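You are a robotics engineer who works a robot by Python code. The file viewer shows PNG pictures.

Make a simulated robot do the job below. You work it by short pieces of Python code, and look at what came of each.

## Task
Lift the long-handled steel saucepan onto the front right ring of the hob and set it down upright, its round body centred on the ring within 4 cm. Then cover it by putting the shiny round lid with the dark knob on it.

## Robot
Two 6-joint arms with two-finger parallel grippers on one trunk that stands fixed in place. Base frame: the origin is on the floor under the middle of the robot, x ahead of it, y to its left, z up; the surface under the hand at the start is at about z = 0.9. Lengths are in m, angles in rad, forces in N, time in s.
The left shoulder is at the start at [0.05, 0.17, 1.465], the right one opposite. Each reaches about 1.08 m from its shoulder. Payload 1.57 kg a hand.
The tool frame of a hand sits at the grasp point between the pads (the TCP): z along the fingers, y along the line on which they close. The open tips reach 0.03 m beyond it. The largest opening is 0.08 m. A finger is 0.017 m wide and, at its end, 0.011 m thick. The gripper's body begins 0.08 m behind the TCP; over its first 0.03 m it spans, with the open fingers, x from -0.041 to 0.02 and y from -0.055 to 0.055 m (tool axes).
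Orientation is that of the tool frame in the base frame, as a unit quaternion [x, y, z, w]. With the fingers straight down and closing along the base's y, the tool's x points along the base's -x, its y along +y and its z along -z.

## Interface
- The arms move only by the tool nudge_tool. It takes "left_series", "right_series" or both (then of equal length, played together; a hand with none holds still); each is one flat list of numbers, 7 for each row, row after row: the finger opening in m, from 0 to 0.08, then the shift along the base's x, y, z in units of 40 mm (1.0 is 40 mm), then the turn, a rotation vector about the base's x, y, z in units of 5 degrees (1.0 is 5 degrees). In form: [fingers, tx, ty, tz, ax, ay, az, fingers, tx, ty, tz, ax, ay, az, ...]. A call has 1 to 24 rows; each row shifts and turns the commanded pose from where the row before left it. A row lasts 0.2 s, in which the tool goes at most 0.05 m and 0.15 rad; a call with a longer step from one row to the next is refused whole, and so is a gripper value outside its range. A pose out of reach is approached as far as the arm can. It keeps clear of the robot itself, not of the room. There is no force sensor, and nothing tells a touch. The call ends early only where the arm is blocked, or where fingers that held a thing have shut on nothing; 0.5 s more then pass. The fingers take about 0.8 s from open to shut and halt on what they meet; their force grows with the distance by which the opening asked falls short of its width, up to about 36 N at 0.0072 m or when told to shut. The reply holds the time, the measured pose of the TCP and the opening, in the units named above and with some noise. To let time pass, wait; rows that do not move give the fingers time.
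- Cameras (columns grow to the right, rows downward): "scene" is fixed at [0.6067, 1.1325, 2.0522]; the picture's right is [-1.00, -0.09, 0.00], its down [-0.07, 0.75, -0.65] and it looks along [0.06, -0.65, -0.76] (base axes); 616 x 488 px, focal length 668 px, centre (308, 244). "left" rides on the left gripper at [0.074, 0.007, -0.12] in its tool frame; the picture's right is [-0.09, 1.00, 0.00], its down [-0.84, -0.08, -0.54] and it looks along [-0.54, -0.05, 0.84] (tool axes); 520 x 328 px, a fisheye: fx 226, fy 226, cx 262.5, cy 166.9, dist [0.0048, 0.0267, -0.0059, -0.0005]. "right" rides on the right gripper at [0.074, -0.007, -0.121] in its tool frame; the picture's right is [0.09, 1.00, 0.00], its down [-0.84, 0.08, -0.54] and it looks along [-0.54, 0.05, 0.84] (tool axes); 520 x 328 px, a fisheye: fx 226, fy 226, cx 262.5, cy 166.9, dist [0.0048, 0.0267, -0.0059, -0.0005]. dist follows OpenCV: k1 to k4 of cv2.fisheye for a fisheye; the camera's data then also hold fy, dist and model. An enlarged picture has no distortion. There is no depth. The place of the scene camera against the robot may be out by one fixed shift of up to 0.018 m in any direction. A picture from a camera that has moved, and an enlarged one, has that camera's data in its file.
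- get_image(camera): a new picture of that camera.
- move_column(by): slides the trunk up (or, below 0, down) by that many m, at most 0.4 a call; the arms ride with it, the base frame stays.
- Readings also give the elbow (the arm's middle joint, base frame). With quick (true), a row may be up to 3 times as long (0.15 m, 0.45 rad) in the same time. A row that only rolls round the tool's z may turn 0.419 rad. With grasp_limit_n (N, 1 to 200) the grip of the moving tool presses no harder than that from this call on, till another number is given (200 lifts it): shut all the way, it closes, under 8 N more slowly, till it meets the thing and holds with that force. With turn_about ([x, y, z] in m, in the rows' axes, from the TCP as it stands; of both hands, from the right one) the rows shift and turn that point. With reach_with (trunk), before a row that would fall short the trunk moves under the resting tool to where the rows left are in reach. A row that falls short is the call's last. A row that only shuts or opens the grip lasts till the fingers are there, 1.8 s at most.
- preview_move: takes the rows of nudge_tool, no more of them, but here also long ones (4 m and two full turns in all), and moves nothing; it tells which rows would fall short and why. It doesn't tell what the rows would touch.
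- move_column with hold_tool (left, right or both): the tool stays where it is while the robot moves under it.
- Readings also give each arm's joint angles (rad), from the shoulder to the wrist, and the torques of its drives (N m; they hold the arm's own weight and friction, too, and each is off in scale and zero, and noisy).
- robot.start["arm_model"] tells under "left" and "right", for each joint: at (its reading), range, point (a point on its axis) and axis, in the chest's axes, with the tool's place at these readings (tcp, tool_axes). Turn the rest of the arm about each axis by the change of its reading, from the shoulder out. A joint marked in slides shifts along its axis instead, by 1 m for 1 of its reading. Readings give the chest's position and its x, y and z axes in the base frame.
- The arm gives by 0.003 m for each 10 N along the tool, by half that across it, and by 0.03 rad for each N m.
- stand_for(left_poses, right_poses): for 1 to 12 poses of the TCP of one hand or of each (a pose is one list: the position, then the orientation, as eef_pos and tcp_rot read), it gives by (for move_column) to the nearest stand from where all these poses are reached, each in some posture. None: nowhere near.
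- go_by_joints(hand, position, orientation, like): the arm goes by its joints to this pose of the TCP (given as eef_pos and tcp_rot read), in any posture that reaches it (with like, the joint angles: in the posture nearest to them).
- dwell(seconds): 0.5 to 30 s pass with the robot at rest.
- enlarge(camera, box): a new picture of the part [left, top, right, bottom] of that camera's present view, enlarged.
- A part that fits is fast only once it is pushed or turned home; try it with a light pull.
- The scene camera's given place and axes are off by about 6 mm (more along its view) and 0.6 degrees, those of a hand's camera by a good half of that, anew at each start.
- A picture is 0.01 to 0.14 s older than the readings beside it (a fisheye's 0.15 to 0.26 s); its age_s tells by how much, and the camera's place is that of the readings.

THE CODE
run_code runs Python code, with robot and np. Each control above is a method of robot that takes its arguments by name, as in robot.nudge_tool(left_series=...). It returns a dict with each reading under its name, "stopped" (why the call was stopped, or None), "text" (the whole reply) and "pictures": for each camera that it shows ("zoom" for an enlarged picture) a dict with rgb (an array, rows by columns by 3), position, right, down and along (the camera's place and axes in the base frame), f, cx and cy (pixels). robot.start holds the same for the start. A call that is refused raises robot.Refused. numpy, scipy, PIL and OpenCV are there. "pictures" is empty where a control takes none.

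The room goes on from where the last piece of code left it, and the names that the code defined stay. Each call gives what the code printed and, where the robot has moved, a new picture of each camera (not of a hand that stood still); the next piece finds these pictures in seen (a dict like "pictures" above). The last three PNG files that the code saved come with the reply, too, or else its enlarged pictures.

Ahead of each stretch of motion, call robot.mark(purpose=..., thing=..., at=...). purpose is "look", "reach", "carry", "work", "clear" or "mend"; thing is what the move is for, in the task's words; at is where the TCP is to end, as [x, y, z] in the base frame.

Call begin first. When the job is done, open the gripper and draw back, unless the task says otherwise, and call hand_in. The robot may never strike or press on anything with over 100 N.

Request:
begin()

```text
The code runs in /workdir/runs/start0.
time_s: 0.0
left_eef_pos: [0.7946, 0.1704, 1.2429]
left_tcp_rot: [0.0, 1.0, 0.0, -0.001]
left_grip_width: 0.0802
left_joint angles: [0.0, 0.0, 0.138, 0.204, 0.0, -1.571, 0.0]
left_joint torques: [0.03, 0.03, -0.35, 0.0, 0.01, 0.0, 0.01]
left_elbow: [0.6907, 0.1703, 1.4653]
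right_eef_pos: [0.6473, -0.1422, 1.2436]
right_tcp_rot: [0.001, 1.0, 0.0, 0.0]
right_grip_width: 0.08
right_joint angles: [-0.047, 0.0, 0.105, 0.091, 0.0, -1.571, 0.049]
right_joint torques: [0.06, 0.07, -0.06, -0.19, 0.0, -0.04, -0.01]
right_elbow: [0.5443, -0.1454, 1.4651]
trunk travel left (down, up): [-0.97, 0.0]
chest position: [0.0024, 0.0006, 1.4644]
chest axes: [[1.0, -0.0002, -0.0016], [0.0002, 1.0, 0.0], [0.0016, 0.0, 1.0]]
at 0 s; pictures: scene, right, left
```

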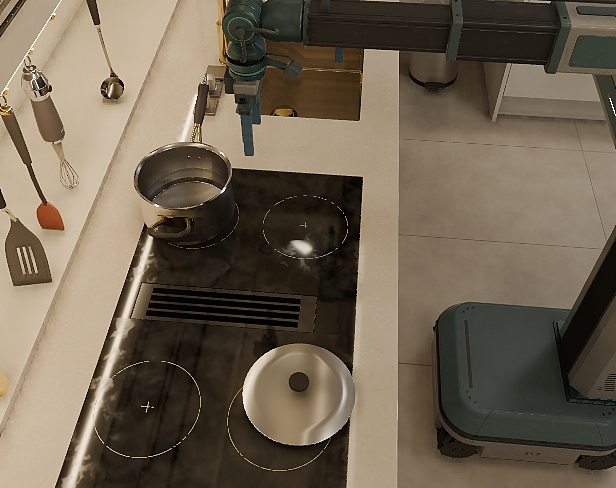

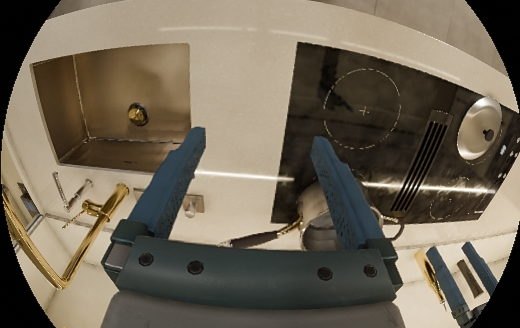

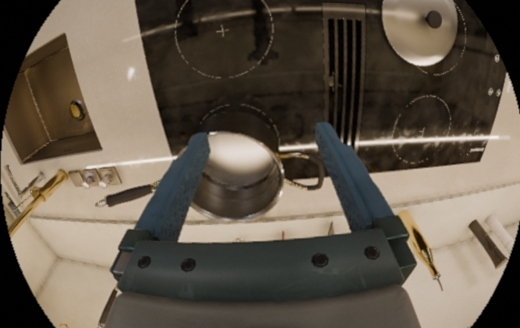

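```python
import json
s=robot.start
for k,v in s.items():
    if k not in('pictures','text'): print(k,v)
for k,p in s['pictures'].items():
    print(k,{a:b for a,b in p.items() if a!='rgb'})
z1=robot.enlarge(camera='scene',box=[110,60,290,260])
z2=robot.enlarge(camera='scene',box=[215,320,375,480])
z3=robot.enlarge(camera='scene',box=[230,160,380,280])
for z in (z1,z2,z3):
    print({a:(b if a!='rgb' else b.shape) for a,b in z['pictures']['zoom'].items()})
```

```text
stopped None
time_s 0.0
left_eef_pos [0.7946, 0.1704, 1.2429]
left_tcp_rot [0.0, 1.0, 0.0, -0.001]
left_grip_width 0.0802
left_joint angles [0.0, 0.0, 0.138, 0.204, 0.0, -1.571, 0.0]
left_joint torques [0.03, 0.03, -0.35, 0.0, 0.01, 0.0, 0.01]
left_elbow [0.6907, 0.1703, 1.4653]
right_eef_pos [0.6473, -0.1422, 1.2436]
right_tcp_rot [0.001, 1.0, 0.0, 0.0]
right_grip_width 0.08
right_joint angles [-0.047, 0.0, 0.105, 0.091, 0.0, -1.571, 0.049]
right_joint torques [0.06, 0.07, -0.06, -0.19, 0.0, -0.04, -0.01]
right_elbow [0.5443, -0.1454, 1.4651]
trunk travel left (down, up) [-0.97, 0.0]
chest position [0.0024, 0.0006, 1.4644]
chest axes [[1.0, -0.0002, -0.0016], [0.0002, 1.0, 0.0], [0.0016, 0.0, 1.0]]
arm_model {'left': {'at': [0.0, 0.0, 0.13718, 0.20455, 0.0, -1.57027, 0.0], 'range': [[-1.8675, 1.8675], [0.0, 0.0], [0.0, 0.24435], [0.0, 0.24435], [-2.86234, 2.86234], [-2.00713, 2.00713], [-3.00197, 3.00197]], 'point': [[0.0479, 0.1699, -0.1092], [0.0477, 0.1699, 0.0008], [0.4649, 0.1699, 0.0015], [0.6894, 0.1699, 0.0018], [0.6894, 0.1699, 0.0018], [0.7895, 0.1699, 0.002], [0.7896, 0.1699, -0.063]], 'axis': [[-0.0016, 0.0, 1.0], [0.0, 0.0, 0.0], [1.0, 0.0, 0.0016], [1.0, 0.0, 0.0016], [-1.0, 0.0, -0.0016], [0.0, -1.0, -0.0001], [-0.002, -0.0001, 1.0]], 'slides': [False, False, True, True, False, False, False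], 'tcp': [0.7899, 0.17, -0.218], 'tool_axes': [[-1.0, 0.0, -0.002], [0.0, 1.0, 0.0001], [0.002, 0.0001, -1.0]]}, 'right': {'at': [-0.048, 0.00017, 0.10542, 0.09058, -0.00035, -1.5701, 0.04835], 'range': [[-1.8675, 1.8675], [0.0, 0.0], [0.0, 0.24435], [0.0, 0.24435], [-2.86234, 2.86234], [-2.00713, 2.00713], [-3.00197, 3.00197]], 'point': [[0.0479, -0.1701, -0.1092], [0.0477, -0.1701, 0.0008], [0.4326, -0.1516, 0.0014], [0.5431, -0.1463, 0.0016], [0.5431, -0.1463, 0.0016], [0.643, -0.1415, 0.0017], [0.6431, -0.1415, -0.0633]], 'axis': [[0.0016, 0.0, -1.0], [0.0, 0.0, 0.0], [0.9989, 0.0479, 0.0016], [0.9989, 0.0479, 0.0016], [0.9989, 0.0479, 0.0016], [0.0479, -0.9989, 0.0003], [0.0024, -0.0002, -1.0]], 'slides': [False, False, True, True, False, False, False], 'tcp': [0.6435, -0.1415, -0.2183], 'tool_axes': [[-1.0, 0.0004, -0.0024], [0.0004, 1.0, -0.0002], [0.0024, -0.0002, -1.0]]}}
scene {'position': array([0.6067, 1.1325, 2.0522]), 'right': array([-0.996 , -0.0896,  0.    ]), 'down': array([-0.0679,  0.7549, -0.6523]), 'along': array([ 0.0585, -0.6497, -0.7579]), 'f': 667.9, 'cx': 308.0, 'cy': 244.0, 'age_s': 0.115}
right {'position': array([ 0.5734, -0.1488,  1.3631]), 'right': array([-8.98e-02,  9.96e-01, -9.00e-04]), 'down': array([0.8375, 0.076 , 0.5412]), 'along': array([ 0.5391,  0.0478, -0.8409]), 'f': 226.0, 'cx': 262.5, 'cy': 166.9, 'fy': 226.0, 'dist': array([ 0.0048,  0.0267, -0.0059, -0.0005]), 'model': 'fisheye', 'age_s': 0.214}
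left {'position': array([0.7203, 0.1763, 1.3631]), 'right': array([0.0915, 0.9958, 0.0013]), 'down': array([ 0.8368, -0.0776,  0.542 ]), 'along': array([ 0.5399, -0.0484, -0.8404]), 'f': 226.0, 'cx': 262.5, 'cy': 166.9, 'fy': 226.0, 'dist': array([ 0.0048,  0.0267, -0.0059, -0.0005]), 'model': 'fisheye', 'age_s': 0.169}
{'position': array([0.6067, 1.1325, 2.0522]), 'right': array([-0.996 , -0.0896,  0.    ]), 'down': array([-0.0679,  0.7549, -0.6523]), 'along': array([ 0.0585, -0.6497, -0.7579]), 'f': 1629.6, 'cx': 571.5, 'cy': 449.0, 'age_s': 0.115, 'rgb': (488, 616, 3)}
{'position': array([0.6067, 1.1325, 2.0522]), 'right': array([-0.996 , -0.0896,  0.    ]), 'down': array([-0.0679,  0.7549, -0.6523]), 'along': array([ 0.0585, -0.6497, -0.7579]), 'f': 2037.0, 'cx': 347.6, 'cy': -231.8, 'age_s': 0.115, 'rgb': (488, 616, 3)}
{'position': array([0.6067, 1.1325, 2.0522]), 'right': array([-0.996 , -0.0896,  0.    ]), 'down': array([-0.0679,  0.7549, -0.6523]), 'along': array([ 0.0585, -0.6497, -0.7579]), 'f': 2716.0, 'cx': 320.2, 'cy': 341.6, 'age_s': 0.115, 'rgb': (488, 616, 3)}
at 0 s; pictures: 002_zoom.png, 003_zoom.png, 004_zoom.png
```

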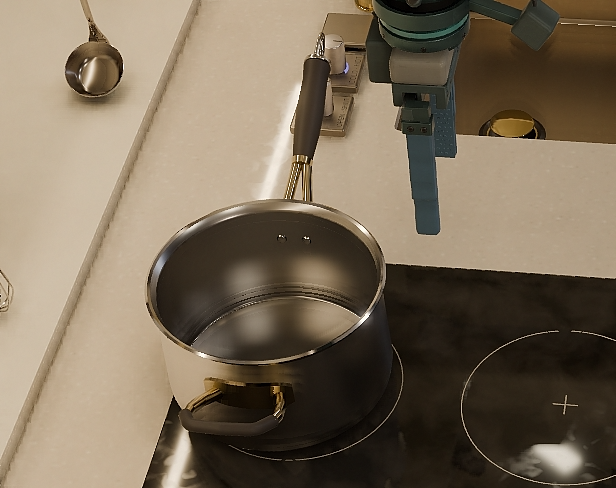

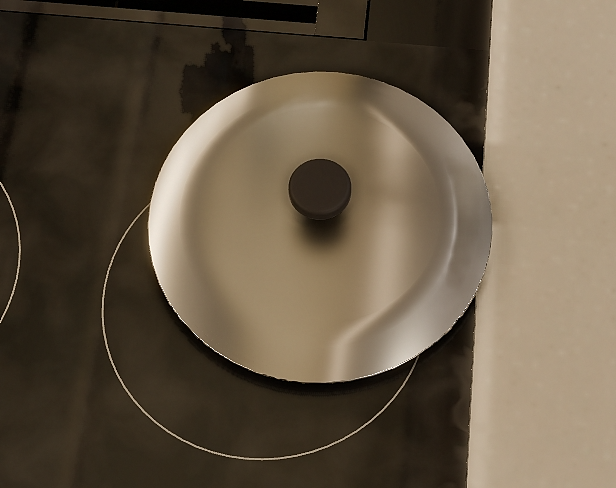

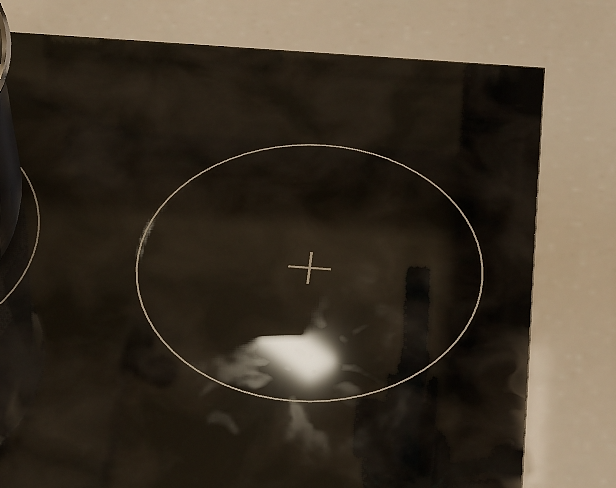

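```python
Z={'s_pan':z1['pictures']['zoom'],'s_lid':z2['pictures']['zoom'],'s_ring':z3['pictures']['zoom']}
def zoom(name,cam,box):
    Z[name]=robot.enlarge(camera=cam,box=box)['pictures']['zoom']
    print(name,{a:(b if a!='rgb' else b.shape) for a,b in Z[name].items()})
zoom('l_pan','left',[80,90,340,254])
zoom('r_pan','right',[205,150,415,282])
zoom('l_lid','left',[360,0,490,82])
```

```text
l_pan {'position': array([0.7203, 0.1763, 1.3631]), 'right': array([0.0915, 0.9958, 0.0013]), 'down': array([ 0.8368, -0.0776,  0.542 ]), 'along': array([ 0.5399, -0.0484, -0.8404]), 'f': 354.3, 'cx': 386.7, 'cy': 247.9, 'age_s': 0.169, 'rgb': (520, 520, 3)}
r_pan {'position': array([ 0.5734, -0.1488,  1.3631]), 'right': array([-8.98e-02,  9.96e-01, -9.00e-04]), 'down': array([0.8375, 0.076 , 0.5412]), 'along': array([ 0.5391,  0.0478, -0.8409]), 'f': 446.6, 'cx': 127.1, 'cy': 131.4, 'age_s': 0.214, 'rgb': (520, 520, 3)}
l_lid {'position': array([0.7203, 0.1763, 1.3631]), 'right': array([0.0915, 0.9958, 0.0013]), 'down': array([ 0.8368, -0.0776,  0.542 ]), 'along': array([ 0.5399, -0.0484, -0.8404]), 'f': 301.6, 'cx': -127.0, 'cy': 646.7, 'age_s': 0.169, 'rgb': (520, 520, 3)}
at 0 s; pictures: 005_zoom.png, 006_zoom.png, 007_zoom.png
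```

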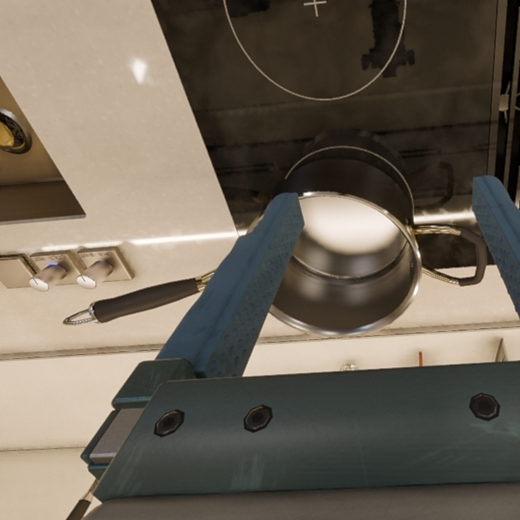

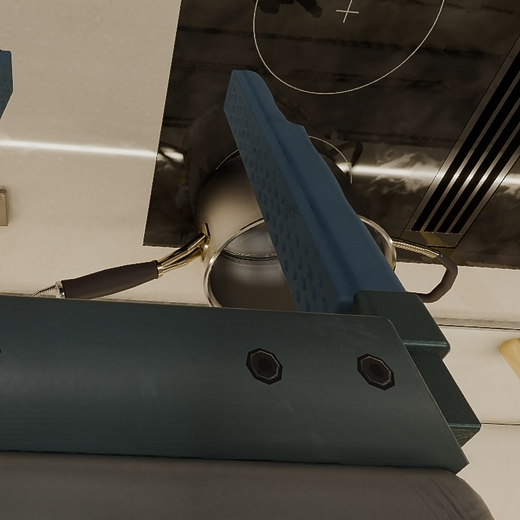

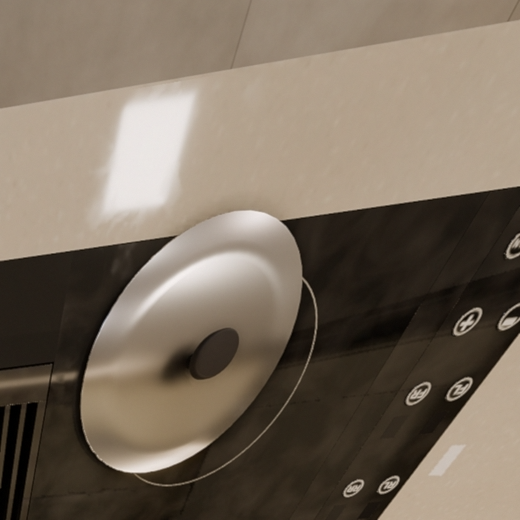

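```python
zoom('l_ring','left',[150,0,300,94])
zoom('r_ring','right',[280,40,460,160])
zoom('r_lid','right',[420,90,520,170])
```

```text
l_ring {'position': array([0.7203, 0.1763, 1.3631]), 'right': array([0.0915, 0.9958, 0.0013]), 'down': array([ 0.8368, -0.0776,  0.542 ]), 'along': array([ 0.5399, -0.0484, -0.8404]), 'f': 594.6, 'cx': 398.6, 'cy': 656.0, 'age_s': 0.169, 'rgb': (520, 520, 3)}
r_ring {'position': array([ 0.5734, -0.1488,  1.3631]), 'right': array([-8.98e-02,  9.96e-01, -9.00e-04]), 'down': array([0.8375, 0.076 , 0.5412]), 'along': array([ 0.5391,  0.0478, -0.8409]), 'f': 409.6, 'cx': -32.0, 'cy': 443.4, 'age_s': 0.214, 'rgb': (520, 520, 3)}
r_lid {'position': array([ 0.5734, -0.1488,  1.3631]), 'right': array([-8.98e-02,  9.96e-01, -9.00e-04]), 'down': array([0.8375, 0.076 , 0.5412]), 'along': array([ 0.5391,  0.0478, -0.8409]), 'f': 239.8, 'cx': 5.6, 'cy': 514.1, 'age_s': 0.214, 'rgb': (520, 520, 3)}
at 0 s; pictures: 008_zoom.png, 009_zoom.png, 010_zoom.png
```

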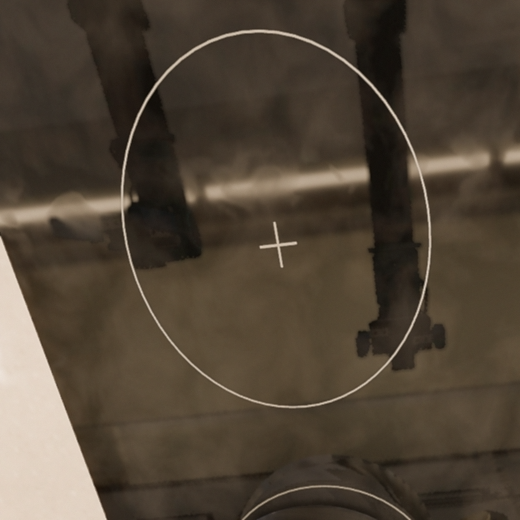

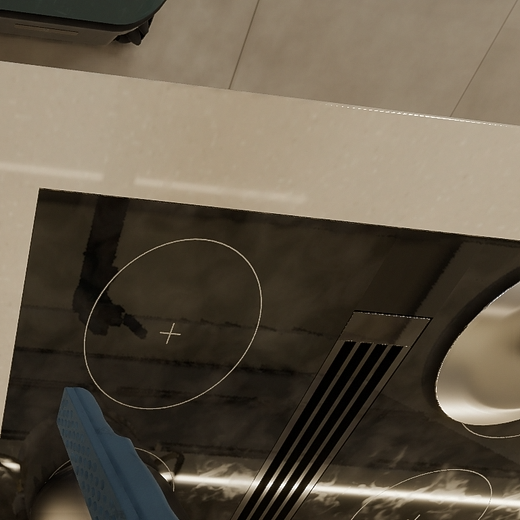

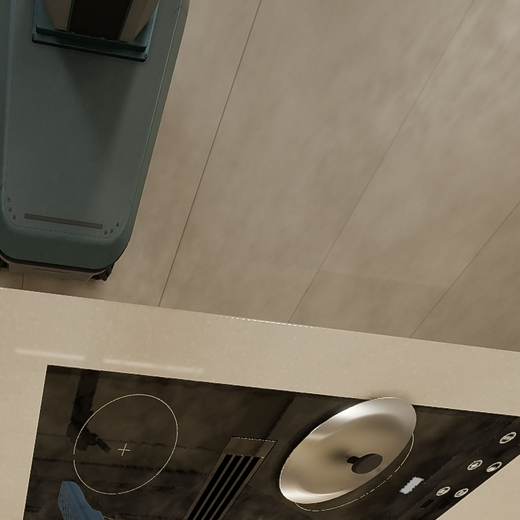

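```python
import cv2
from scipy.optimize import least_squares
from scipy.spatial.transform import Rotation as Rot
from PIL import Image, ImageDraw
np.set_printoptions(precision=4,suppress=True)
def ray(p,u,v):
    x=(u-p['cx'])/p['f']; y=(v-p['cy'])/p.get('fy',p['f'])
    if p.get('model')=='fisheye':
        td=np.hypot(x,y); t=td; k=p['dist']
        for _ in range(30):
            t=td/(1+k[0]*t**2+k[1]*t**4+k[2]*t**6+k[3]*t**8)
        d=np.sin(t)*(x*p['right']+y*p['down'])/max(td,1e-9)+np.cos(t)*p['along']
    else: d=x*p['right']+y*p['down']+p['along']
    return np.array(p['position']),d/np.linalg.norm(d)
def proj(p,X):
    X=np.atleast_2d(X)-p['position']
    x,y,z=X@p['right'],X@p['down'],X@p['along']
    if p.get('model')=='fisheye':
        r=np.hypot(x,y); t=np.arctan2(r,z);k=p['dist']
        td=t*(1+k[0]*t**2+k[1]*t**4+k[2]*t**6+k[3]*t**8)
        return np.c_[p['cx']+p['f']*td*x/r,p['cy']+p['f']*td*y/r]
    return np.c_[p['cx']+p['f']*x/z,p['cy']+p['f']*y/z]
def onz(p,u,v,z):
    o,d=ray(p,u,v); return o+d*(z-o[2])/d[2]
def tri(*obs):
    A=np.zeros((3,3));b=np.zeros(3);rs=[]
    for n,u,v in obs:
        o,d=ray(Z[n],u,v);M=np.eye(3)-np.outer(d,d);A+=M;b+=M@o;rs.append((o,M))
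    X=np.linalg.solve(A,b)
    return X,np.array([np.linalg.norm(M@(X-o)) for o,M in rs])
for k in s['pictures']: Z[k+'0']=s['pictures'][k]
print('ring',tri(('s_ring',309.5,268),('l_ring',278.5,245),('r_ring',170.5,333.5)))
print('ring lr',tri(('l_ring',278.5,245),('r_ring',170.5,333.5)))
print('knob',tri(('s_lid',320,185),('l_lid',215,354),('r_lid',367,464)))
print('knob lr',tri(('l_lid',215,354),('r_lid',367,464)))
print('handle near',tri(('s_pan',303,157),('l_pan',197,286),('r_pan',158,270)))
print('handle near lr',tri(('l_pan',197,286),('r_pan',158,270)))
print('handle far',tri(('s_pan',317,60),('l_pan',95,312),('r_pan',62,290)))
print('handle far lr',tri(('l_pan',95,312),('r_pan',62,290)))
print('handle tip',tri(('s_pan',322,34),('l_pan',63,322)))
print('hob corner',tri(('s_ring',545,68),('r_ring',39,188)))
```

```text
ring (array([0.7016, 0.0972, 0.903 ]), array([0.0058, 0.0057, 0.0036]))
ring lr (array([0.7001, 0.0997, 0.8931]), array([0.0021, 0.0021]))
knob (array([0.6738, 0.5221, 0.9494]), array([0.0048, 0.0055, 0.0037]))
knob lr (array([0.6715, 0.5297, 0.9427]), array([0.0036, 0.0036]))
handle near (array([ 0.9722, -0.0803,  1.031 ]), array([0.0108, 0.0058, 0.0051]))
handle near lr (array([ 0.9711, -0.0784,  1.0253]), array([0.0001, 0.0001]))
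handle far (array([ 0.9737, -0.1851,  1.0655]), array([0.0132, 0.0061, 0.0072]))
handle far lr (array([ 0.9701, -0.1818,  1.0609]), array([0.0005, 0.0005]))
handle tip (array([ 0.9841, -0.2345,  1.0658]), array([0.0078, 0.0078]))
hob corner (array([ 0.5761, -0.0817,  0.9058]), array([0.0022, 0.0022]))
at 0 s; pictures: none, as the robot has not moved
```

```python
zoom('s_vent','scene',[120,250,330,370])
zoom('s_sink','scene',[190,20,380,170])
zoom('s_back','scene',[60,330,250,488])
```

```text
s_vent {'position': array([0.6067, 1.1325, 2.0522]), 'right': array([-0.996 , -0.0896,  0.    ]), 'down': array([-0.0679,  0.7549, -0.6523]), 'along': array([ 0.0585, -0.6497, -0.7579]), 'f': 1959.1, 'cx': 551.5, 'cy': 50.4, 'age_s': 0.115, 'rgb': (488, 616, 3)}
s_sink {'position': array([0.6067, 1.1325, 2.0522]), 'right': array([-0.996 , -0.0896,  0.    ]), 'down': array([-0.0679,  0.7549, -0.6523]), 'along': array([ 0.0585, -0.6497, -0.7579]), 'f': 2165.3, 'cx': 382.6, 'cy': 727.1, 'age_s': 0.115, 'rgb': (488, 616, 3)}
s_back {'position': array([0.6067, 1.1325, 2.0522]), 'right': array([-0.996 , -0.0896,  0.    ]), 'down': array([-0.0679,  0.7549, -0.6523]), 'along': array([ 0.0585, -0.6497, -0.7579]), 'f': 2062.8, 'cx': 780.6, 'cy': -265.6, 'age_s': 0.115, 'rgb': (488, 616, 3)}
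at 0 s; pictures: 011_zoom.png, 012_zoom.png, 013_zoom.png
```

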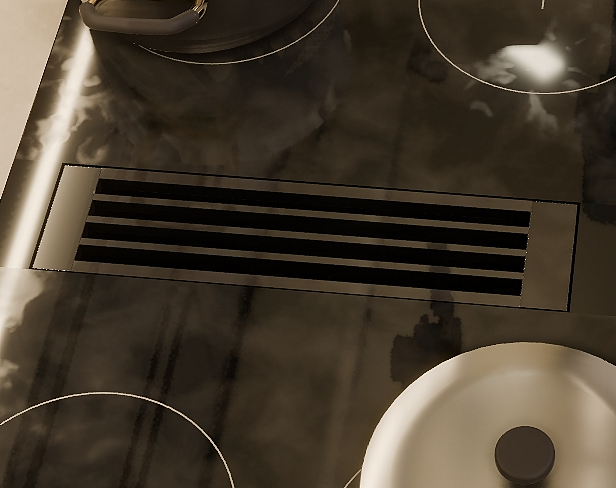

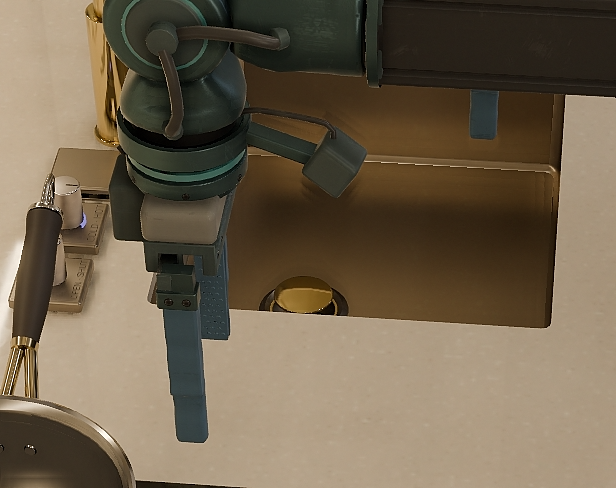

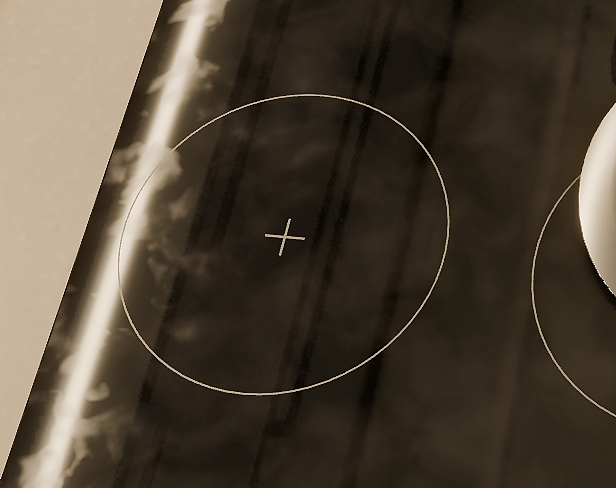

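```python
zoom('l_vent','left',[270,0,420,160])
zoom('l_sink','left',[10,20,150,200])
zoom('l_back','left',[370,70,510,190])
```

```text
l_vent {'position': array([0.7203, 0.1763, 1.3631]), 'right': array([0.0915, 0.9958, 0.0013]), 'down': array([ 0.8368, -0.0776,  0.542 ]), 'along': array([ 0.5399, -0.0484, -0.8404]), 'f': 481.2, 'cx': -0.4, 'cy': 534.6, 'age_s': 0.169, 'rgb': (520, 520, 3)}
l_sink {'position': array([0.7203, 0.1763, 1.3631]), 'right': array([0.0915, 0.9958, 0.0013]), 'down': array([ 0.8368, -0.0776,  0.542 ]), 'along': array([ 0.5399, -0.0484, -0.8404]), 'f': 217.1, 'cx': 465.5, 'cy': 465.5, 'age_s': 0.169, 'rgb': (520, 520, 3)}
l_back {'position': array([0.7203, 0.1763, 1.3631]), 'right': array([0.0915, 0.9958, 0.0013]), 'down': array([ 0.8368, -0.0776,  0.542 ]), 'along': array([ 0.5399, -0.0484, -0.8404]), 'f': 224.8, 'cx': 37.8, 'cy': 481.9, 'age_s': 0.169, 'rgb': (520, 520, 3)}
at 0 s; pictures: 014_zoom.png, 015_zoom.png, 016_zoom.png
```

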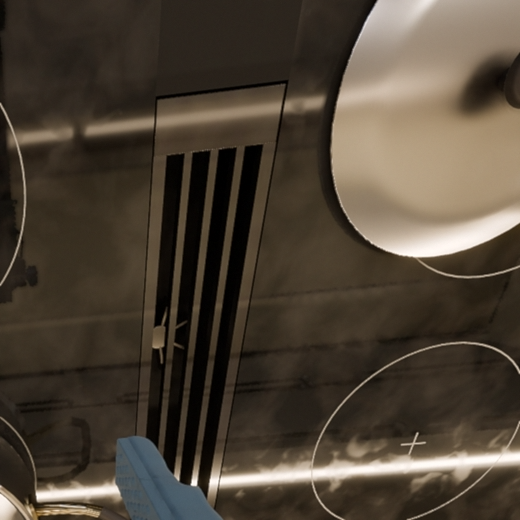

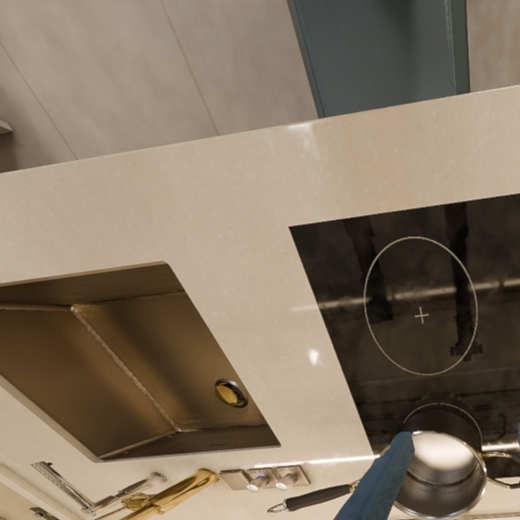

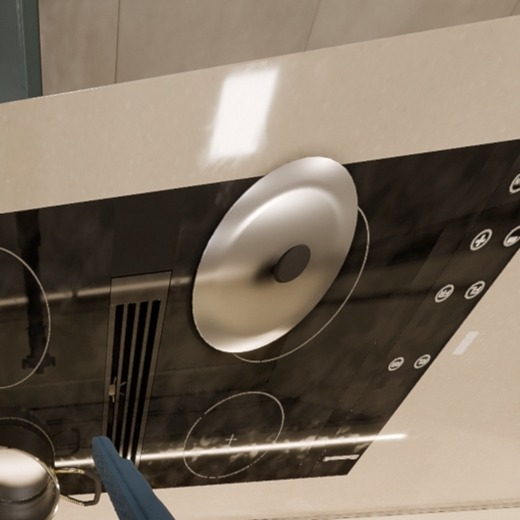

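```python
zoom('r_vent','right',[370,100,490,230])
zoom('r_sink','right',[80,30,230,180])
zoom('r_back','right',[170,170,310,270])
```

```text
r_vent {'position': array([ 0.5734, -0.1488,  1.3631]), 'right': array([-0.0898,  0.996 , -0.0009]), 'down': array([0.8375, 0.076 , 0.5412]), 'along': array([ 0.5391,  0.0478, -0.8409]), 'f': 492.9, 'cx': -253.4, 'cy': 266.9, 'age_s': 0.214, 'rgb': (520, 520, 3)}
r_sink {'position': array([ 0.5734, -0.1488,  1.3631]), 'right': array([-0.0898,  0.996 , -0.0009]), 'down': array([0.8375, 0.076 , 0.5412]), 'along': array([ 0.5391,  0.0478, -0.8409]), 'f': 489.3, 'cx': 590.9, 'cy': 463.6, 'age_s': 0.214, 'rgb': (520, 520, 3)}
r_back {'position': array([ 0.5734, -0.1488,  1.3631]), 'right': array([-0.0898,  0.996 , -0.0009]), 'down': array([0.8375, 0.076 , 0.5412]), 'along': array([ 0.5391,  0.0478, -0.8409]), 'f': 747.9, 'cx': 348.6, 'cy': 60.2, 'age_s': 0.214, 'rgb': (520, 520, 3)}
at 0 s; pictures: 017_zoom.png, 018_zoom.png, 019_zoom.png
```

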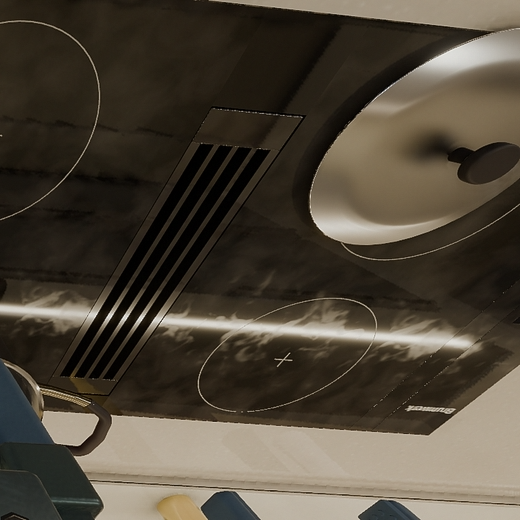

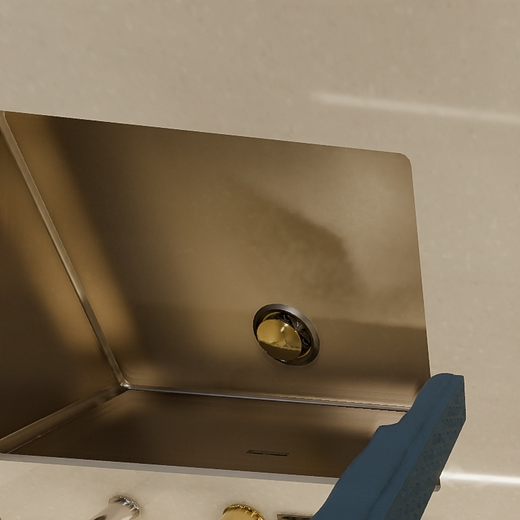

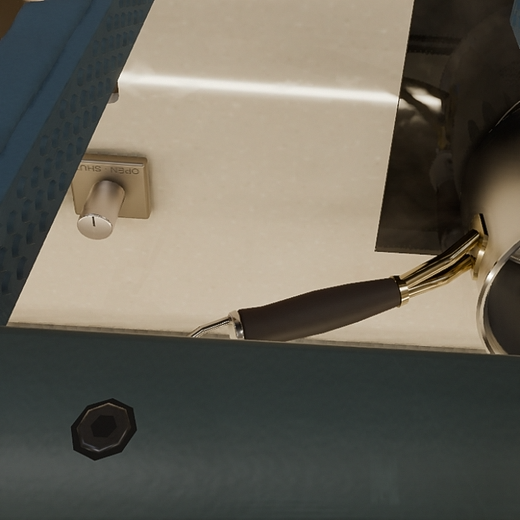

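```python
L={
'ring':[('s_ring',309.5,268),('l_ring',278.5,245),('r_ring',170.5,333.5)],
'ringBL':[('s_back',285,237),('l_vent',413.5,444),('r_vent',283.5,360)],
'hobFR':[('s_ring',545,68),('r_ring',39,188),('l_sink',289,227)],
'ventFR':[('s_vent',579,203),('l_vent',156.5,97),('r_vent',212,107)],
'ventFL':[('s_vent',569,311),('l_vent',288,81.5),('r_vent',305,116)],
'slotFR':[('s_vent',530,212),('l_vent',167,155),('r_vent',200,144)],
'slotFL':[('s_vent',520,295),('l_vent',264,144),('r_vent',269,150)],
'slotBR':[('s_vent',99,179),('r_vent',60,375)],
'slotBL':[('s_vent',75,260),('r_vent',110,379)],
'hobBL':[('l_back',348,475),('r_vent',429,435)],
'sinkFL':[('s_sink',550,327),('l_sink',166,261),('r_sink',409,154)],
'knob':[('s_lid',320,185),('l_lid',215,354),('r_lid',367,464)],
'hnear':[('s_pan',303,157),('l_pan',197,286),('r_back',398,291)],
'hfar':[('s_pan',317,60),('l_pan',95,312),('r_back',241,325)],
}
flat=['ring','ringBL','hobFR','ventFR','ventFL','slotFR','slotFL','slotBR','slotBL','hobBL']
known=[('s_sink',192,442,[0.7946,0.1704+0.051,1.2129]),('s_sink',216,340,[0.7946,0.1704-0.04,1.2129]),('s_sink',484,139,[0.6473,-0.1422+0.051,1.2136])]
def corr(p,c):
    q=dict(p);R=Rot.from_rotvec(c[3:]).as_matrix()
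    q['position']=p['position']+c[:3]
    for a in('right','down','along'): q[a]=R@p[a]
    return q
names=list(L);X0=np.array([tri(*L[n])[0] for n in names])
ci={'s':0,'l':1,'r':2}
def res(x):
    C=x[:18].reshape(3,6);zh=x[18];X=x[19:].reshape(-1,3);r=[]
    for n,Xi in zip(names,X):
        w=1 if n in flat else 0.4
        for im,u,v in L[n]:
            r+=list(w*(proj(corr(Z[im],C[ci[im[0]]]),Xi)[0]-[u,v]))
        if n in flat: r.append((Xi[2]-zh)/0.0007)
    for im,u,v,P in known: r+=list((proj(corr(Z[im],C[ci[im[0]]]),P)[0]-[u,v])/4)
    r+=list(C[0,:3]/0.01)+list(C[0,3:]/0.008)
    for i in(1,2): r+=list(C[i,:3]/0.003)+list(C[i,3:]/0.005)
    return np.array(r)
sol=least_squares(res,np.r_[np.zeros(18),0.9,X0.ravel()])
C=sol.x[:18].reshape(3,6);print(C,sol.x[18],sol.cost)
for n,X in zip(names,sol.x[19:].reshape(-1,3)):print(n,X)
print(np.round(sol.fun,1))
```

```text
[[-0.0006  0.0001 -0.0066  0.0032  0.005   0.0016]
 [ 0.0032 -0.0003 -0.0004 -0.0056 -0.0004 -0.0023]
 [-0.0012 -0.0007  0.0028 -0.0019 -0.0034  0.0029]] 0.8938904136327221 9.506858376378425
ring [0.7015 0.0979 0.894 ]
ringBL [0.9531 0.5808 0.8942]
hobFR [ 0.574  -0.0803  0.8935]
ventFR [0.6569 0.2955 0.8942]
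ventFL [0.6569 0.3885 0.8941]
slotFR [0.6916 0.3063 0.8938]
slotFL [0.6916 0.3783 0.8938]
slotBR [1.0082 0.3071 0.8939]
slotBL [1.0085 0.3779 0.8935]
hobBL [1.0734 0.8938 0.8938]
sinkFL [ 0.5915 -0.2991  0.8917]
knob [0.673  0.5269 0.9437]
hnear [ 0.973  -0.08    1.0271]
hfar [ 0.9725 -0.1819  1.0637]
[-0.1 -0.   0.3  0.  -0.4 -0.6  0.2  0.   0.2  0.2  0.1 -0.6 -0.5  0.4
 -0.4 -0.3  0.7  0.  -0.7 -0.4 -0.6  0.4  0.1  0.4  0.2 -0.6 -0.2  0.4
 -0.5  0.3 -0.1 -0.6 -0.4  0.1  0.3  0.3 -0.3  0.2  0.5  0.2 -0.4 -0.1
  0.2  0.2 -0.7  0.2  0.7  0.3 -0.1  0.2  0.2 -0.2  0.3  0.1 -0.2 -0.5
  0.7 -0.1 -0.5 -0.4 -0.   0.3  0.1 -0.1  0.1  0.1 -0.1  0.  -0.   0.1
  0.1  0.  -0.1  0.   0.1  0.1  0.2  0.1  0.2 -0.1 -0.1  0.2  1.2  1.
  0.6  0.  -0.6  0.9 -0.  -0.  -0.4 -0.1 -0.1 -0.5 -0.1  0.  -0.7  0.4
  0.6  0.2  1.1 -0.1 -0.1 -1.1 -0.1 -0.5 -0.4 -0.2  0.9 -0.4 -0.7  0.6]
at 0 s; pictures: none, as the robot has not moved
```

```python
Z0=dict(Z)
def zoom(name,cam,box):
    p=robot.enlarge(camera=cam,box=box)['pictures']['zoom'];Z0[name]=p;Z[name]=corr(p,C[ci[cam[0]]])
for k in Z0: Z[k]=corr(Z0[k],C[ci[k[0]]])
zoom('s_pan2','scene',[120,135,250,255])
zoom('l_pan2','left',[175,115,335,235])
zoom('r_pan2','right',[280,170,410,260])
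```

```text
at 0 s; pictures: 020_zoom.png, 021_zoom.png, 022_zoom.png
```

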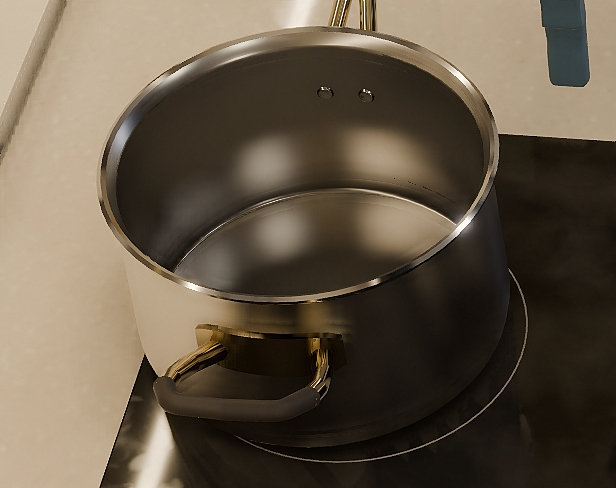

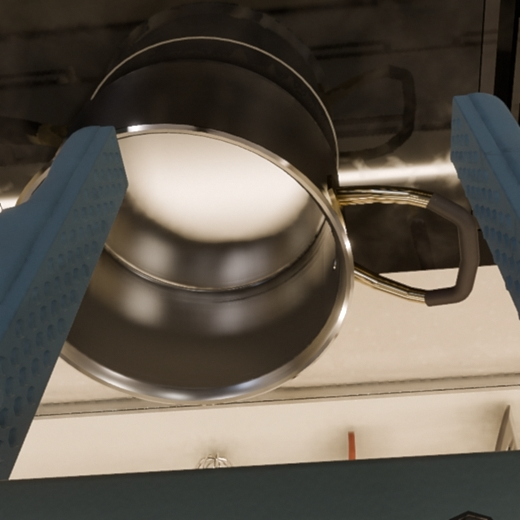

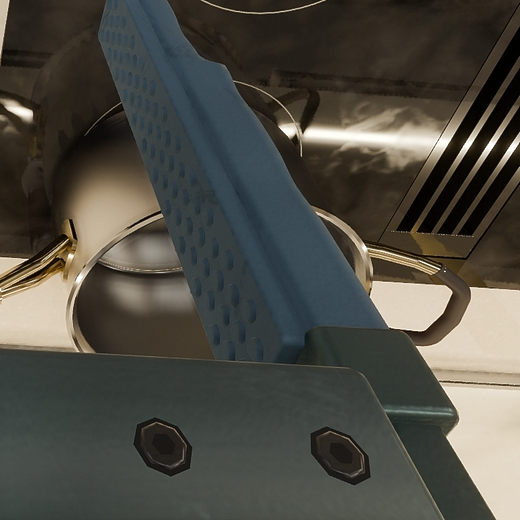

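```python
zoom('s_h','scene',[165,65,245,150])
zoom('r_lid2','right',[455,95,505,165])
zoom('s_knob','scene',[265,355,335,410])
```

```text
at 0 s; pictures: 023_zoom.png, 024_zoom.png, 025_zoom.png
```

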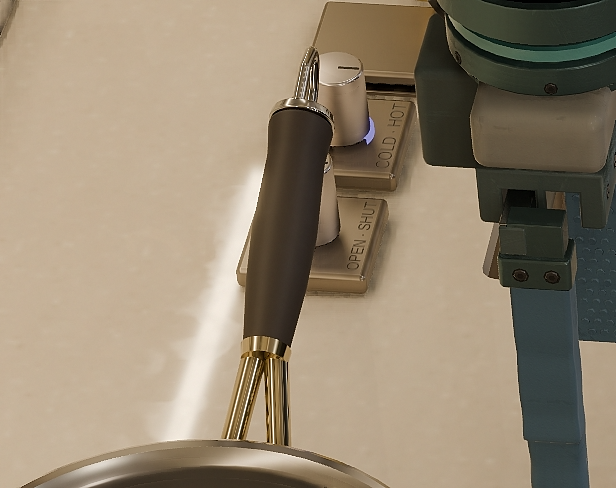

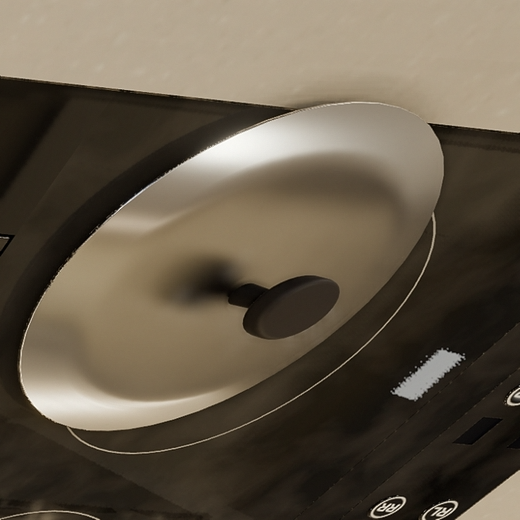

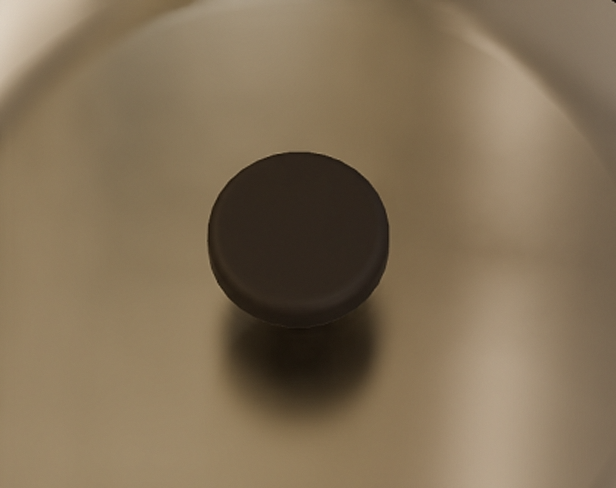

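```python
def fitcircle(obs,x0,zfix=None):
    def r(x):
        z=x[2] if zfix is None else zfix
        return [np.linalg.norm(onz(Z[n],u,v,z)[:2]-x[:2])-x[3] for n,pts in obs.items() for u,v in pts]
    so=least_squares(r,x0);return so.x,np.round(so.fun*1000,1)
panobs={'s_pan2':[(97,180),(115,122),(165,71),(240,38),(320,27),(400,38),(465,76),(498,140),(480,208),(420,263),(340,295),(270,303),(190,290),(125,247)],
'l_pan2':[(135,125),(200,128),(270,152),(325,197),(353,265),(340,325),(290,378),(205,405),(130,395),(70,365)],
'r_pan2':[(66,310),(80,270),(120,234),(158,211),(320,208),(355,232),(372,270)]}
pan=fitcircle(panobs,[0.97,0.1,1.02,0.1]);print('pan rim',pan)
lidobs={'s_lid':[(148,228),(170,153),(240,89),(325,71),(410,91),(470,152),(492,225),(468,307),(400,366),(320,382),(235,364),(172,305)],
'l_lid':[(250,210),(290,228),(302,275),(275,365),(210,441),(135,472),(90,449),(81,405),(110,315),(175,238)],
'r_lid2':[(20,365),(45,288),(130,197),(260,124),(360,102),(425,120),(443,170),(415,245),(330,328),(200,403),(90,431),(35,410)]}
lid=fitcircle(lidobs,[0.67,0.52,0.9,0.1]);print('lid rim',lid)
knobobs={'s_knob':[(208,238),(389,238),(298,152),(235,176),(362,175)],'r_lid2':[(339,292),(325,315),(295,333),(265,339)]}
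print('knob',fitcircle(knobobs,[0.67,0.52,0.94,0.02]))
print('knob width',onz(Z['s_knob'],208,238,0.94),onz(Z['s_knob'],389,238,0.94))
for z in (0.91,0.915,0.92,0.925,0.93,0.935,0.94,0.945,0.95): print(z,proj(Z['r_lid2'],[lid[0][0],lid[0][1],z]),proj(Z['s_knob'],[lid[0][0],lid[0][1],z]))
print('handle widths')
for (a,b,z) in [((243,338),(292,345),1.027),((249,245),(316,252),1.043),((266,160),(324,166),1.055),((270,115),(333,122),1.063)]:
    A=onz(Z['s_h'],*a,z);B=onz(Z['s_h'],*b,z);print((A+B)/2,np.linalg.norm(A-B))
print('tip',tri(('s_h',313,48),('l_pan',63,322)))
print('helper',tri(('s_pan2',225,409),('l_pan2',469,255),('r_pan2',453,313)))
print('attach',tri(('r_pan2',70,250),('s_pan2',346,94)))
print('wall', onz(Z['scene0'],100,190,0.893),onz(Z['scene0'],20,385,0.893),onz(Z['l_pan'],100,352,0.893))
q=[0,1,0,0]
print(robot.stand_for(right_poses=[[0.973,-0.11,1.035,0.7071,0.7071,0,0]])['text'])
print(robot.stand_for(right_poses=[[0.973,-0.11,1.035,0.7071,0.7071,0,0],[0.973,-0.11,1.1,0.7071,0.7071,0,0]])['text'])
print(robot.preview_move(right_series=[0.08,8,1,-3,0,0,18])['text'])
print(robot.preview_move(right_series=[0.08,8,1,-3,0,0,-18])['text'])
```

```text
pan rim (array([0.975 , 0.0847, 1.0223, 0.1079]), array([ 0.6,  0.7,  1.4,  0.4, -0. ,  0.6, -0.2, -0.1,  0.1, -0.3, -0. ,
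        0.6,  1.1,  0. ,  0.9, -0.2, -0. ,  0.5, -0.1, -1.8, -2. ,  0.1,
       -0.5, -0.9,  0.1,  0.1, -1.9,  0.3, -0.6,  0. ,  0.9]))
lid rim (array([0.6724, 0.5276, 0.9029, 0.1062]), array([ 1.2,  0.8,  1.4,  0.9,  1.9, -1. , -0.4,  0.1,  0.7, -0.3,  1.2,
        0.3, -0.1,  1.6,  0.8, -0.2, -1.3,  0.1,  1.6, -0.5, -2.8, -0.8,
       -1.6, -0.3, -0.2, -1.3, -0.2,  1. ,  1. ,  1.9, -3.2, -4.7,  1.9,
        0.6]))
knob (array([0.6728, 0.5284, 0.9447, 0.0189]), array([ 0.3, -0.2,  0.1,  0.2, -0.1,  0.1,  0.5, -0.8, -0.1]))
knob width [0.6921 0.5289 0.94  ] [0.6542 0.5253 0.94  ]
0.91 [[226.5552 288.9786]] [[302.5001 309.1096]]
0.915 [[236.0649 291.7506]] [[302.3811 297.7872]]
0.92 [[245.7478 294.5731]] [[302.2613 286.3959]]
0.925 [[255.6086 297.4475]] [[302.1409 274.9351]]
0.93 [[265.6522 300.3752]] [[302.0196 263.4043]]
0.935 [[275.8838 303.3576]] [[301.8977 251.8028]]
0.94 [[286.3088 306.3965]] [[301.775  240.1299]]
0.945 [[296.9326 309.4933]] [[301.6515 228.3849]]
0.95 [[307.7611 312.6497]] [[301.5273 216.5673]]
handle widths
[ 0.9737 -0.08    1.027 ] 0.021097537449749078
[ 0.9736 -0.1207  1.043 ] 0.028650691003391477
[ 0.9752 -0.1626  1.055 ] 0.025087899193723895
[ 0.9754 -0.1826  1.063 ] 0.027464547497293094
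tip (array([ 0.9759, -0.2173,  1.0734]), array([0.0005, 0.0005]))
helper (array([0.9727, 0.2647, 1.0189]), array([0.002 , 0.0014, 0.0015]))
attach (array([ 0.9754, -0.0157,  0.9784]), array([0., 0.]))
wall [1.2101 0.0275 0.893 ] [1.2081 0.5584 0.893 ] [ 1.2161 -0.4362  0.893 ]
by: None
by: None
right hand would fall short: row 1 (row 1: the arm can't take that pose from this posture; short by 0.341 m and 1.553 rad; no clear posture reaches the last pose from here; with reach_with the robot looks for a place from which the rows are in reach)
right hand would fall short: row 1 (row 1: the arm can't take that pose from this posture; short by 0.341 m and 1.553 rad; no clear posture reaches the last pose from here; with reach_with the robot looks for a place from which the rows are in reach)
at 0 s; pictures: scene
```

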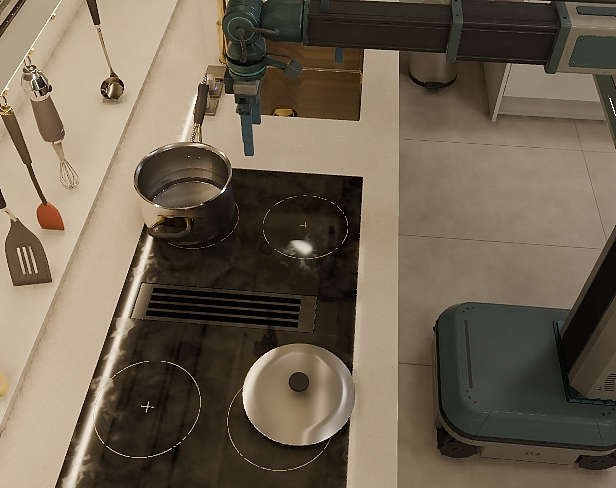

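```python
R0=Rot.from_quat([0,1,0,0])
def rv(ax,deg): return Rot.from_rotvec(np.radians(deg)*np.array({'x':[1,0,0],'y':[0,1,0],'z':[0,0,1]}[ax]))
RL=rv('y',-16)*R0
RR=rv('x',-20)*rv('y',-16)*rv('z',90)*R0
print(RL.as_matrix().T,'\n',RR.as_matrix().T)
st=dict(s)
def pose(h,r=None):
    r=r or st
    return np.array(r[h+'_eef_pos']),Rot.from_quat(r[h+'_tcp_rot'])
def row(g,p0,R0_,p1,R1):
    return [float(g)]+list((np.array(p1)-p0)/0.04)+list(np.degrees((R1*R0_.inv()).as_rotvec())/5)
def wrist(p,R): return np.array(p)-0.22*R.as_matrix()[:,2]
PL=np.array([0.973,0.265,1.021]);PR=np.array([0.974,-0.105,1.034])
print(wrist(PL,RL),wrist(PR,RR))
print(robot.stand_for(left_poses=[list(PL)+list(RL.as_quat())],right_poses=[list(PR)+list(RR.as_quat())])['text'])
print(robot.preview_move(left_series=row(.05,*pose('left'),PL,RL),right_series=row(.06,*pose('right'),PR,RR))['text'])
for dz in(-0.5,-1,-2,-4):
    print(dz,robot.preview_move(left_series=[.08,0,0,dz,0,0,0],right_series=[.08,0,0,dz,0,0,0])['text'])
    print(dz,'left only',robot.preview_move(left_series=[.08,0,0,dz,0,0,0])['text'])
help(robot.nudge_tool)
```

```text
[[-0.9613  0.     -0.2756]
 [ 0.      1.      0.    ]
 [ 0.2756  0.     -0.9613]] 
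 [[-0.     -0.9397  0.342 ]
 [-0.9613 -0.0943 -0.259 ]
 [ 0.2756 -0.3288 -0.9033]]
[0.9124 0.265  1.2325] [ 0.9134 -0.0327  1.2327]
by: None
left hand would fall short: row 1 (row 1: the arm can't take that pose from this posture; short by 0.299 m and 0.279 rad; no clear posture reaches the last pose from here; with reach_with the robot looks for a place from which the rows are in reach)
right hand would fall short: row 1 (row 1: the arm can't take that pose from this posture; short by 0.388 m and 1.658 rad; no clear posture reaches the last pose from here; with reach_with the robot looks for a place from which the rows are in reach)
-0.5 left hand would fall short: row 1 (row 1: the arm can't take that pose from this posture; short by 0.02 m and 0.0 rad; no clear posture reaches the last pose from here; with reach_with the robot looks for a place from which the rows are in reach)
right hand would fall short: row 1 (row 1: the arm can't take that pose from this posture; short by 0.02 m and 0.0 rad; no clear posture reaches the last pose from here; with reach_with the robot looks for a place from which the rows are in reach)
-0.5 left only left hand would fall short: row 1 (row 1: the arm can't take that pose from this posture; short by 0.02 m and 0.0 rad; no clear posture reaches the last pose from here; with reach_with the robot looks for a place from which the rows are in reach)
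-1 left hand would fall short: row 1 (row 1: the arm can't take that pose from this posture; short by 0.04 m and 0.0 rad; no clear posture reaches the last pose from here; with reach_with the robot looks for a place from which the rows are in reach)
right hand would fall short: row 1 (row 1: the arm can't take that pose from this posture; short by 0.04 m and 0.0 rad; no clear posture reaches the last pose from here; with reach_with the robot looks for a place from which the rows are in reach)
-1 left only left hand would fall short: row 1 (row 1: the arm can't take that pose from this posture; short by 0.04 m and 0.0 rad; no clear posture reaches the last pose from here; with reach_with the robot looks for a place from which the rows are in reach)
-2 left hand would fall short: row 1 (row 1: the arm can't take that pose from this posture; short by 0.08 m and 0.0 rad; no clear posture reaches the last pose from here; with reach_with the robot looks for a place from which the rows are in reach)
right hand would fall short: row 1 (row 1: the arm can't take that pose from this posture; short by 0.08 m and 0.0 rad; no clear posture reaches the last pose from here; with reach_with the robot looks for a place from which the rows are in reach)
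-2 left only left hand would fall short: row 1 (row 1: the arm can't take that pose from this posture; short by 0.08 m and 0.0 rad; no clear posture reaches the last pose from here; with reach_with the robot looks for a place from which the rows are in reach)
-4 left hand would fall short: row 1 (row 1: the arm can't take that pose from this posture; short by 0.16 m and 0.0 rad; no clear posture reaches the last pose from here; with reach_with the robot looks for a place from which the rows are in reach)
right hand would fall short: row 1 (row 1: the arm can't take that pose from this posture; short by 0.16 m and 0.0 rad; no clear posture reaches the last pose from here; with reach_with the robot looks for a place from which the rows are in reach)
-4 left only left hand would fall short: row 1 (row 1: the arm can't take that pose from this posture; short by 0.16 m and 0.0 rad; no clear posture reaches the last pose from here; with reach_with the robot looks for a place from which the rows are in reach)
Help on function call in module __main__:

call(**given)
at 0 s; pictures: scene
```

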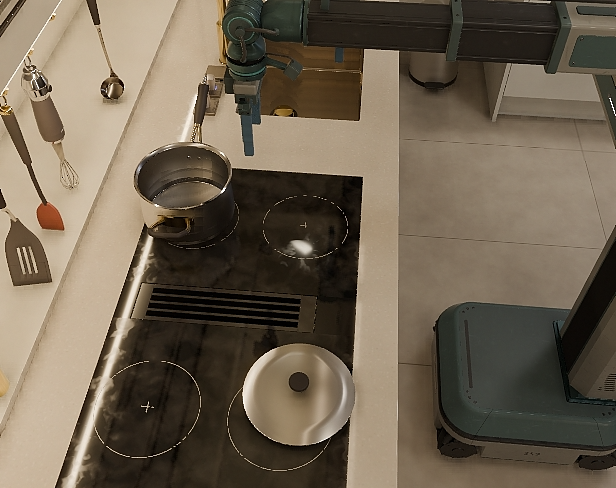

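```python
wl=wrist(*pose('left'));wr=wrist(*pose('right'));print(wl,wr)
def at_height(h,P,R):
    w=wrist(*pose(h));P=np.array(P,float);P[2]=w[2]+0.22*R.as_matrix()[2,2];return P
def path(h,P,R,g,n,g0=None,ease=True):
    # wrist stays in its horizontal plane
    p0,Ra=pose(h);w0=wrist(p0,Ra);w1=wrist(P,R);w1[2]=w0[2]
    dr=(R*Ra.inv()).as_rotvec();rows=[];pp,Rp=p0,Ra
    for i in range(1,n+1):
        t=i/n
        if ease:t=0.5*t+0.5*(3*t*t-2*t**3)
        Ri=Rot.from_rotvec(dr*t)*Ra;pi=w0+(w1-w0)*t+0.22*Ri.as_matrix()[:,2]
        rows+=row(g,pp,Rp,pi,Ri);pp,Rp=pi,Ri
    return [float(v) for v in rows]
a=path('left',PL,RL,.05,15);b=path('right',PR,RR,.06,15)
print(robot.preview_move(left_series=a,right_series=b)['text'])
print(robot.preview_move(left_series=a)['text'])
print(robot.preview_move(right_series=b)['text'])
print(robot.stand_for(left_poses=[list(PL)+list(RL.as_quat())])['text'])
print(robot.stand_for(right_poses=[list(PR)+list(RR.as_quat())])['text'])
for nm,o in {'helper near end':[('s_pan2',315,395),('l_pan2',431,203),('r_pan2',441,272)],'helper far end':[('s_pan2',165,383),('l_pan2',427,298)],
 'root near':[('s_pan2',322,345),('l_pan2',338,195)]}.items(): print(nm,tri(*o))
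for u,v in [(459,250),(478,250),(465,225),(463,288)]: print(onz(Z['l_pan2'],u,v,1.019))
```

```text
[0.795  0.1704 1.4629] [ 0.6473 -0.1422  1.4636]
every row is in reach
every row is in reach
every row is in reach
by: None
by: None
helper near end (array([0.9356, 0.2423, 1.0118]), array([0.0019, 0.0015, 0.0012]))
helper far end (array([1.0127, 0.2405, 1.0076]), array([0.0007, 0.0007]))
root near (array([0.9445, 0.1864, 0.9838]), array([0.0022, 0.0022]))
[0.967  0.2573 1.019 ]
[0.968  0.2688 1.019 ]
[0.9491 0.2601 1.019 ]
[0.9966 0.2611 1.019 ]
at 0 s; pictures: scene
```

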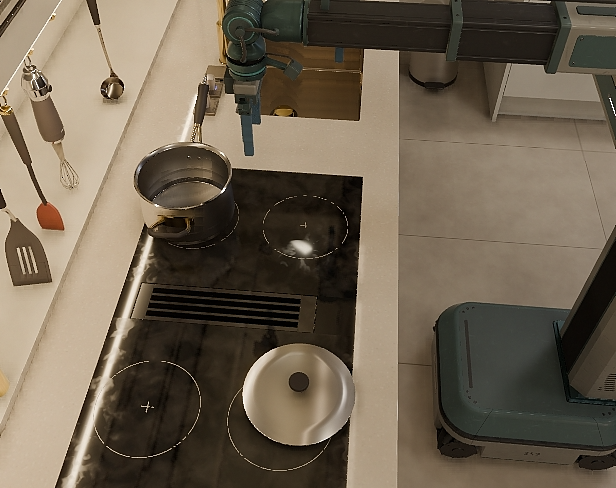

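```python
def upd(r):
    global st
    st=r
    print('stopped:',r['stopped'],'t',r.get('time_s'))
    for h in('left','right'):
        print(h,r[h+'_eef_pos'],r[h+'_tcp_rot'],r[h+'_grip_width'],'q',r[h+'_joint angles'],'tau',r[h+'_joint torques'])
    return r
PL=np.array([0.974,0.263,1.018]);PR=np.array([0.974,-0.115,1.031])
a=path('left',PL,RL,.05,14);b=path('right',PR,RR,.07,14)
print(robot.preview_move(left_series=a,right_series=b)['text'])
robot.mark(purpose='reach',thing='long-handled steel saucepan',at=[float(v) for v in PR])
upd(robot.nudge_tool(left_series=a,right_series=b))
upd(robot.move_column(by=-0.14));
```

```text
every row is in reach
stopped: None t 3.3
left [0.9735, 0.2637, 1.2508] [0.0, 0.99, 0.0, 0.138] 0.0502 q [0.106, 0.0, 0.229, 0.237, 0.031, -1.293, -0.113] tau [0.1, 0.05, -0.29, -0.39, 0.01, 0.33, 0.02]
right [0.9754, -0.1146, 1.2639] [0.709, -0.67, 0.217, 0.026] 0.0701 q [-0.147, 0.0, 0.237, 0.234, -0.384, -1.344, -1.435] tau [-0.05, 0.07, -0.63, -0.23, -0.51, 0.34, 0.04]
stopped: None t 5.5
left [0.9737, 0.2635, 1.1113] [0.001, 0.99, 0.001, 0.14] 0.0502 q [0.106, 0.0, 0.23, 0.236, 0.031, -1.29, -0.112] tau [0.13, 0.04, 0.32, 0.39, -0.05, 0.17, 0.0]
right [0.9738, -0.1141, 1.1245] [0.708, -0.671, 0.219, 0.025] 0.0701 q [-0.147, 0.0, 0.236, 0.234, -0.386, -1.342, -1.431] tau [-0.27, 0.09, 0.2, 0.12, -0.53, 0.28, 0.03]
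at 5 s; pictures: scene, right, left
```

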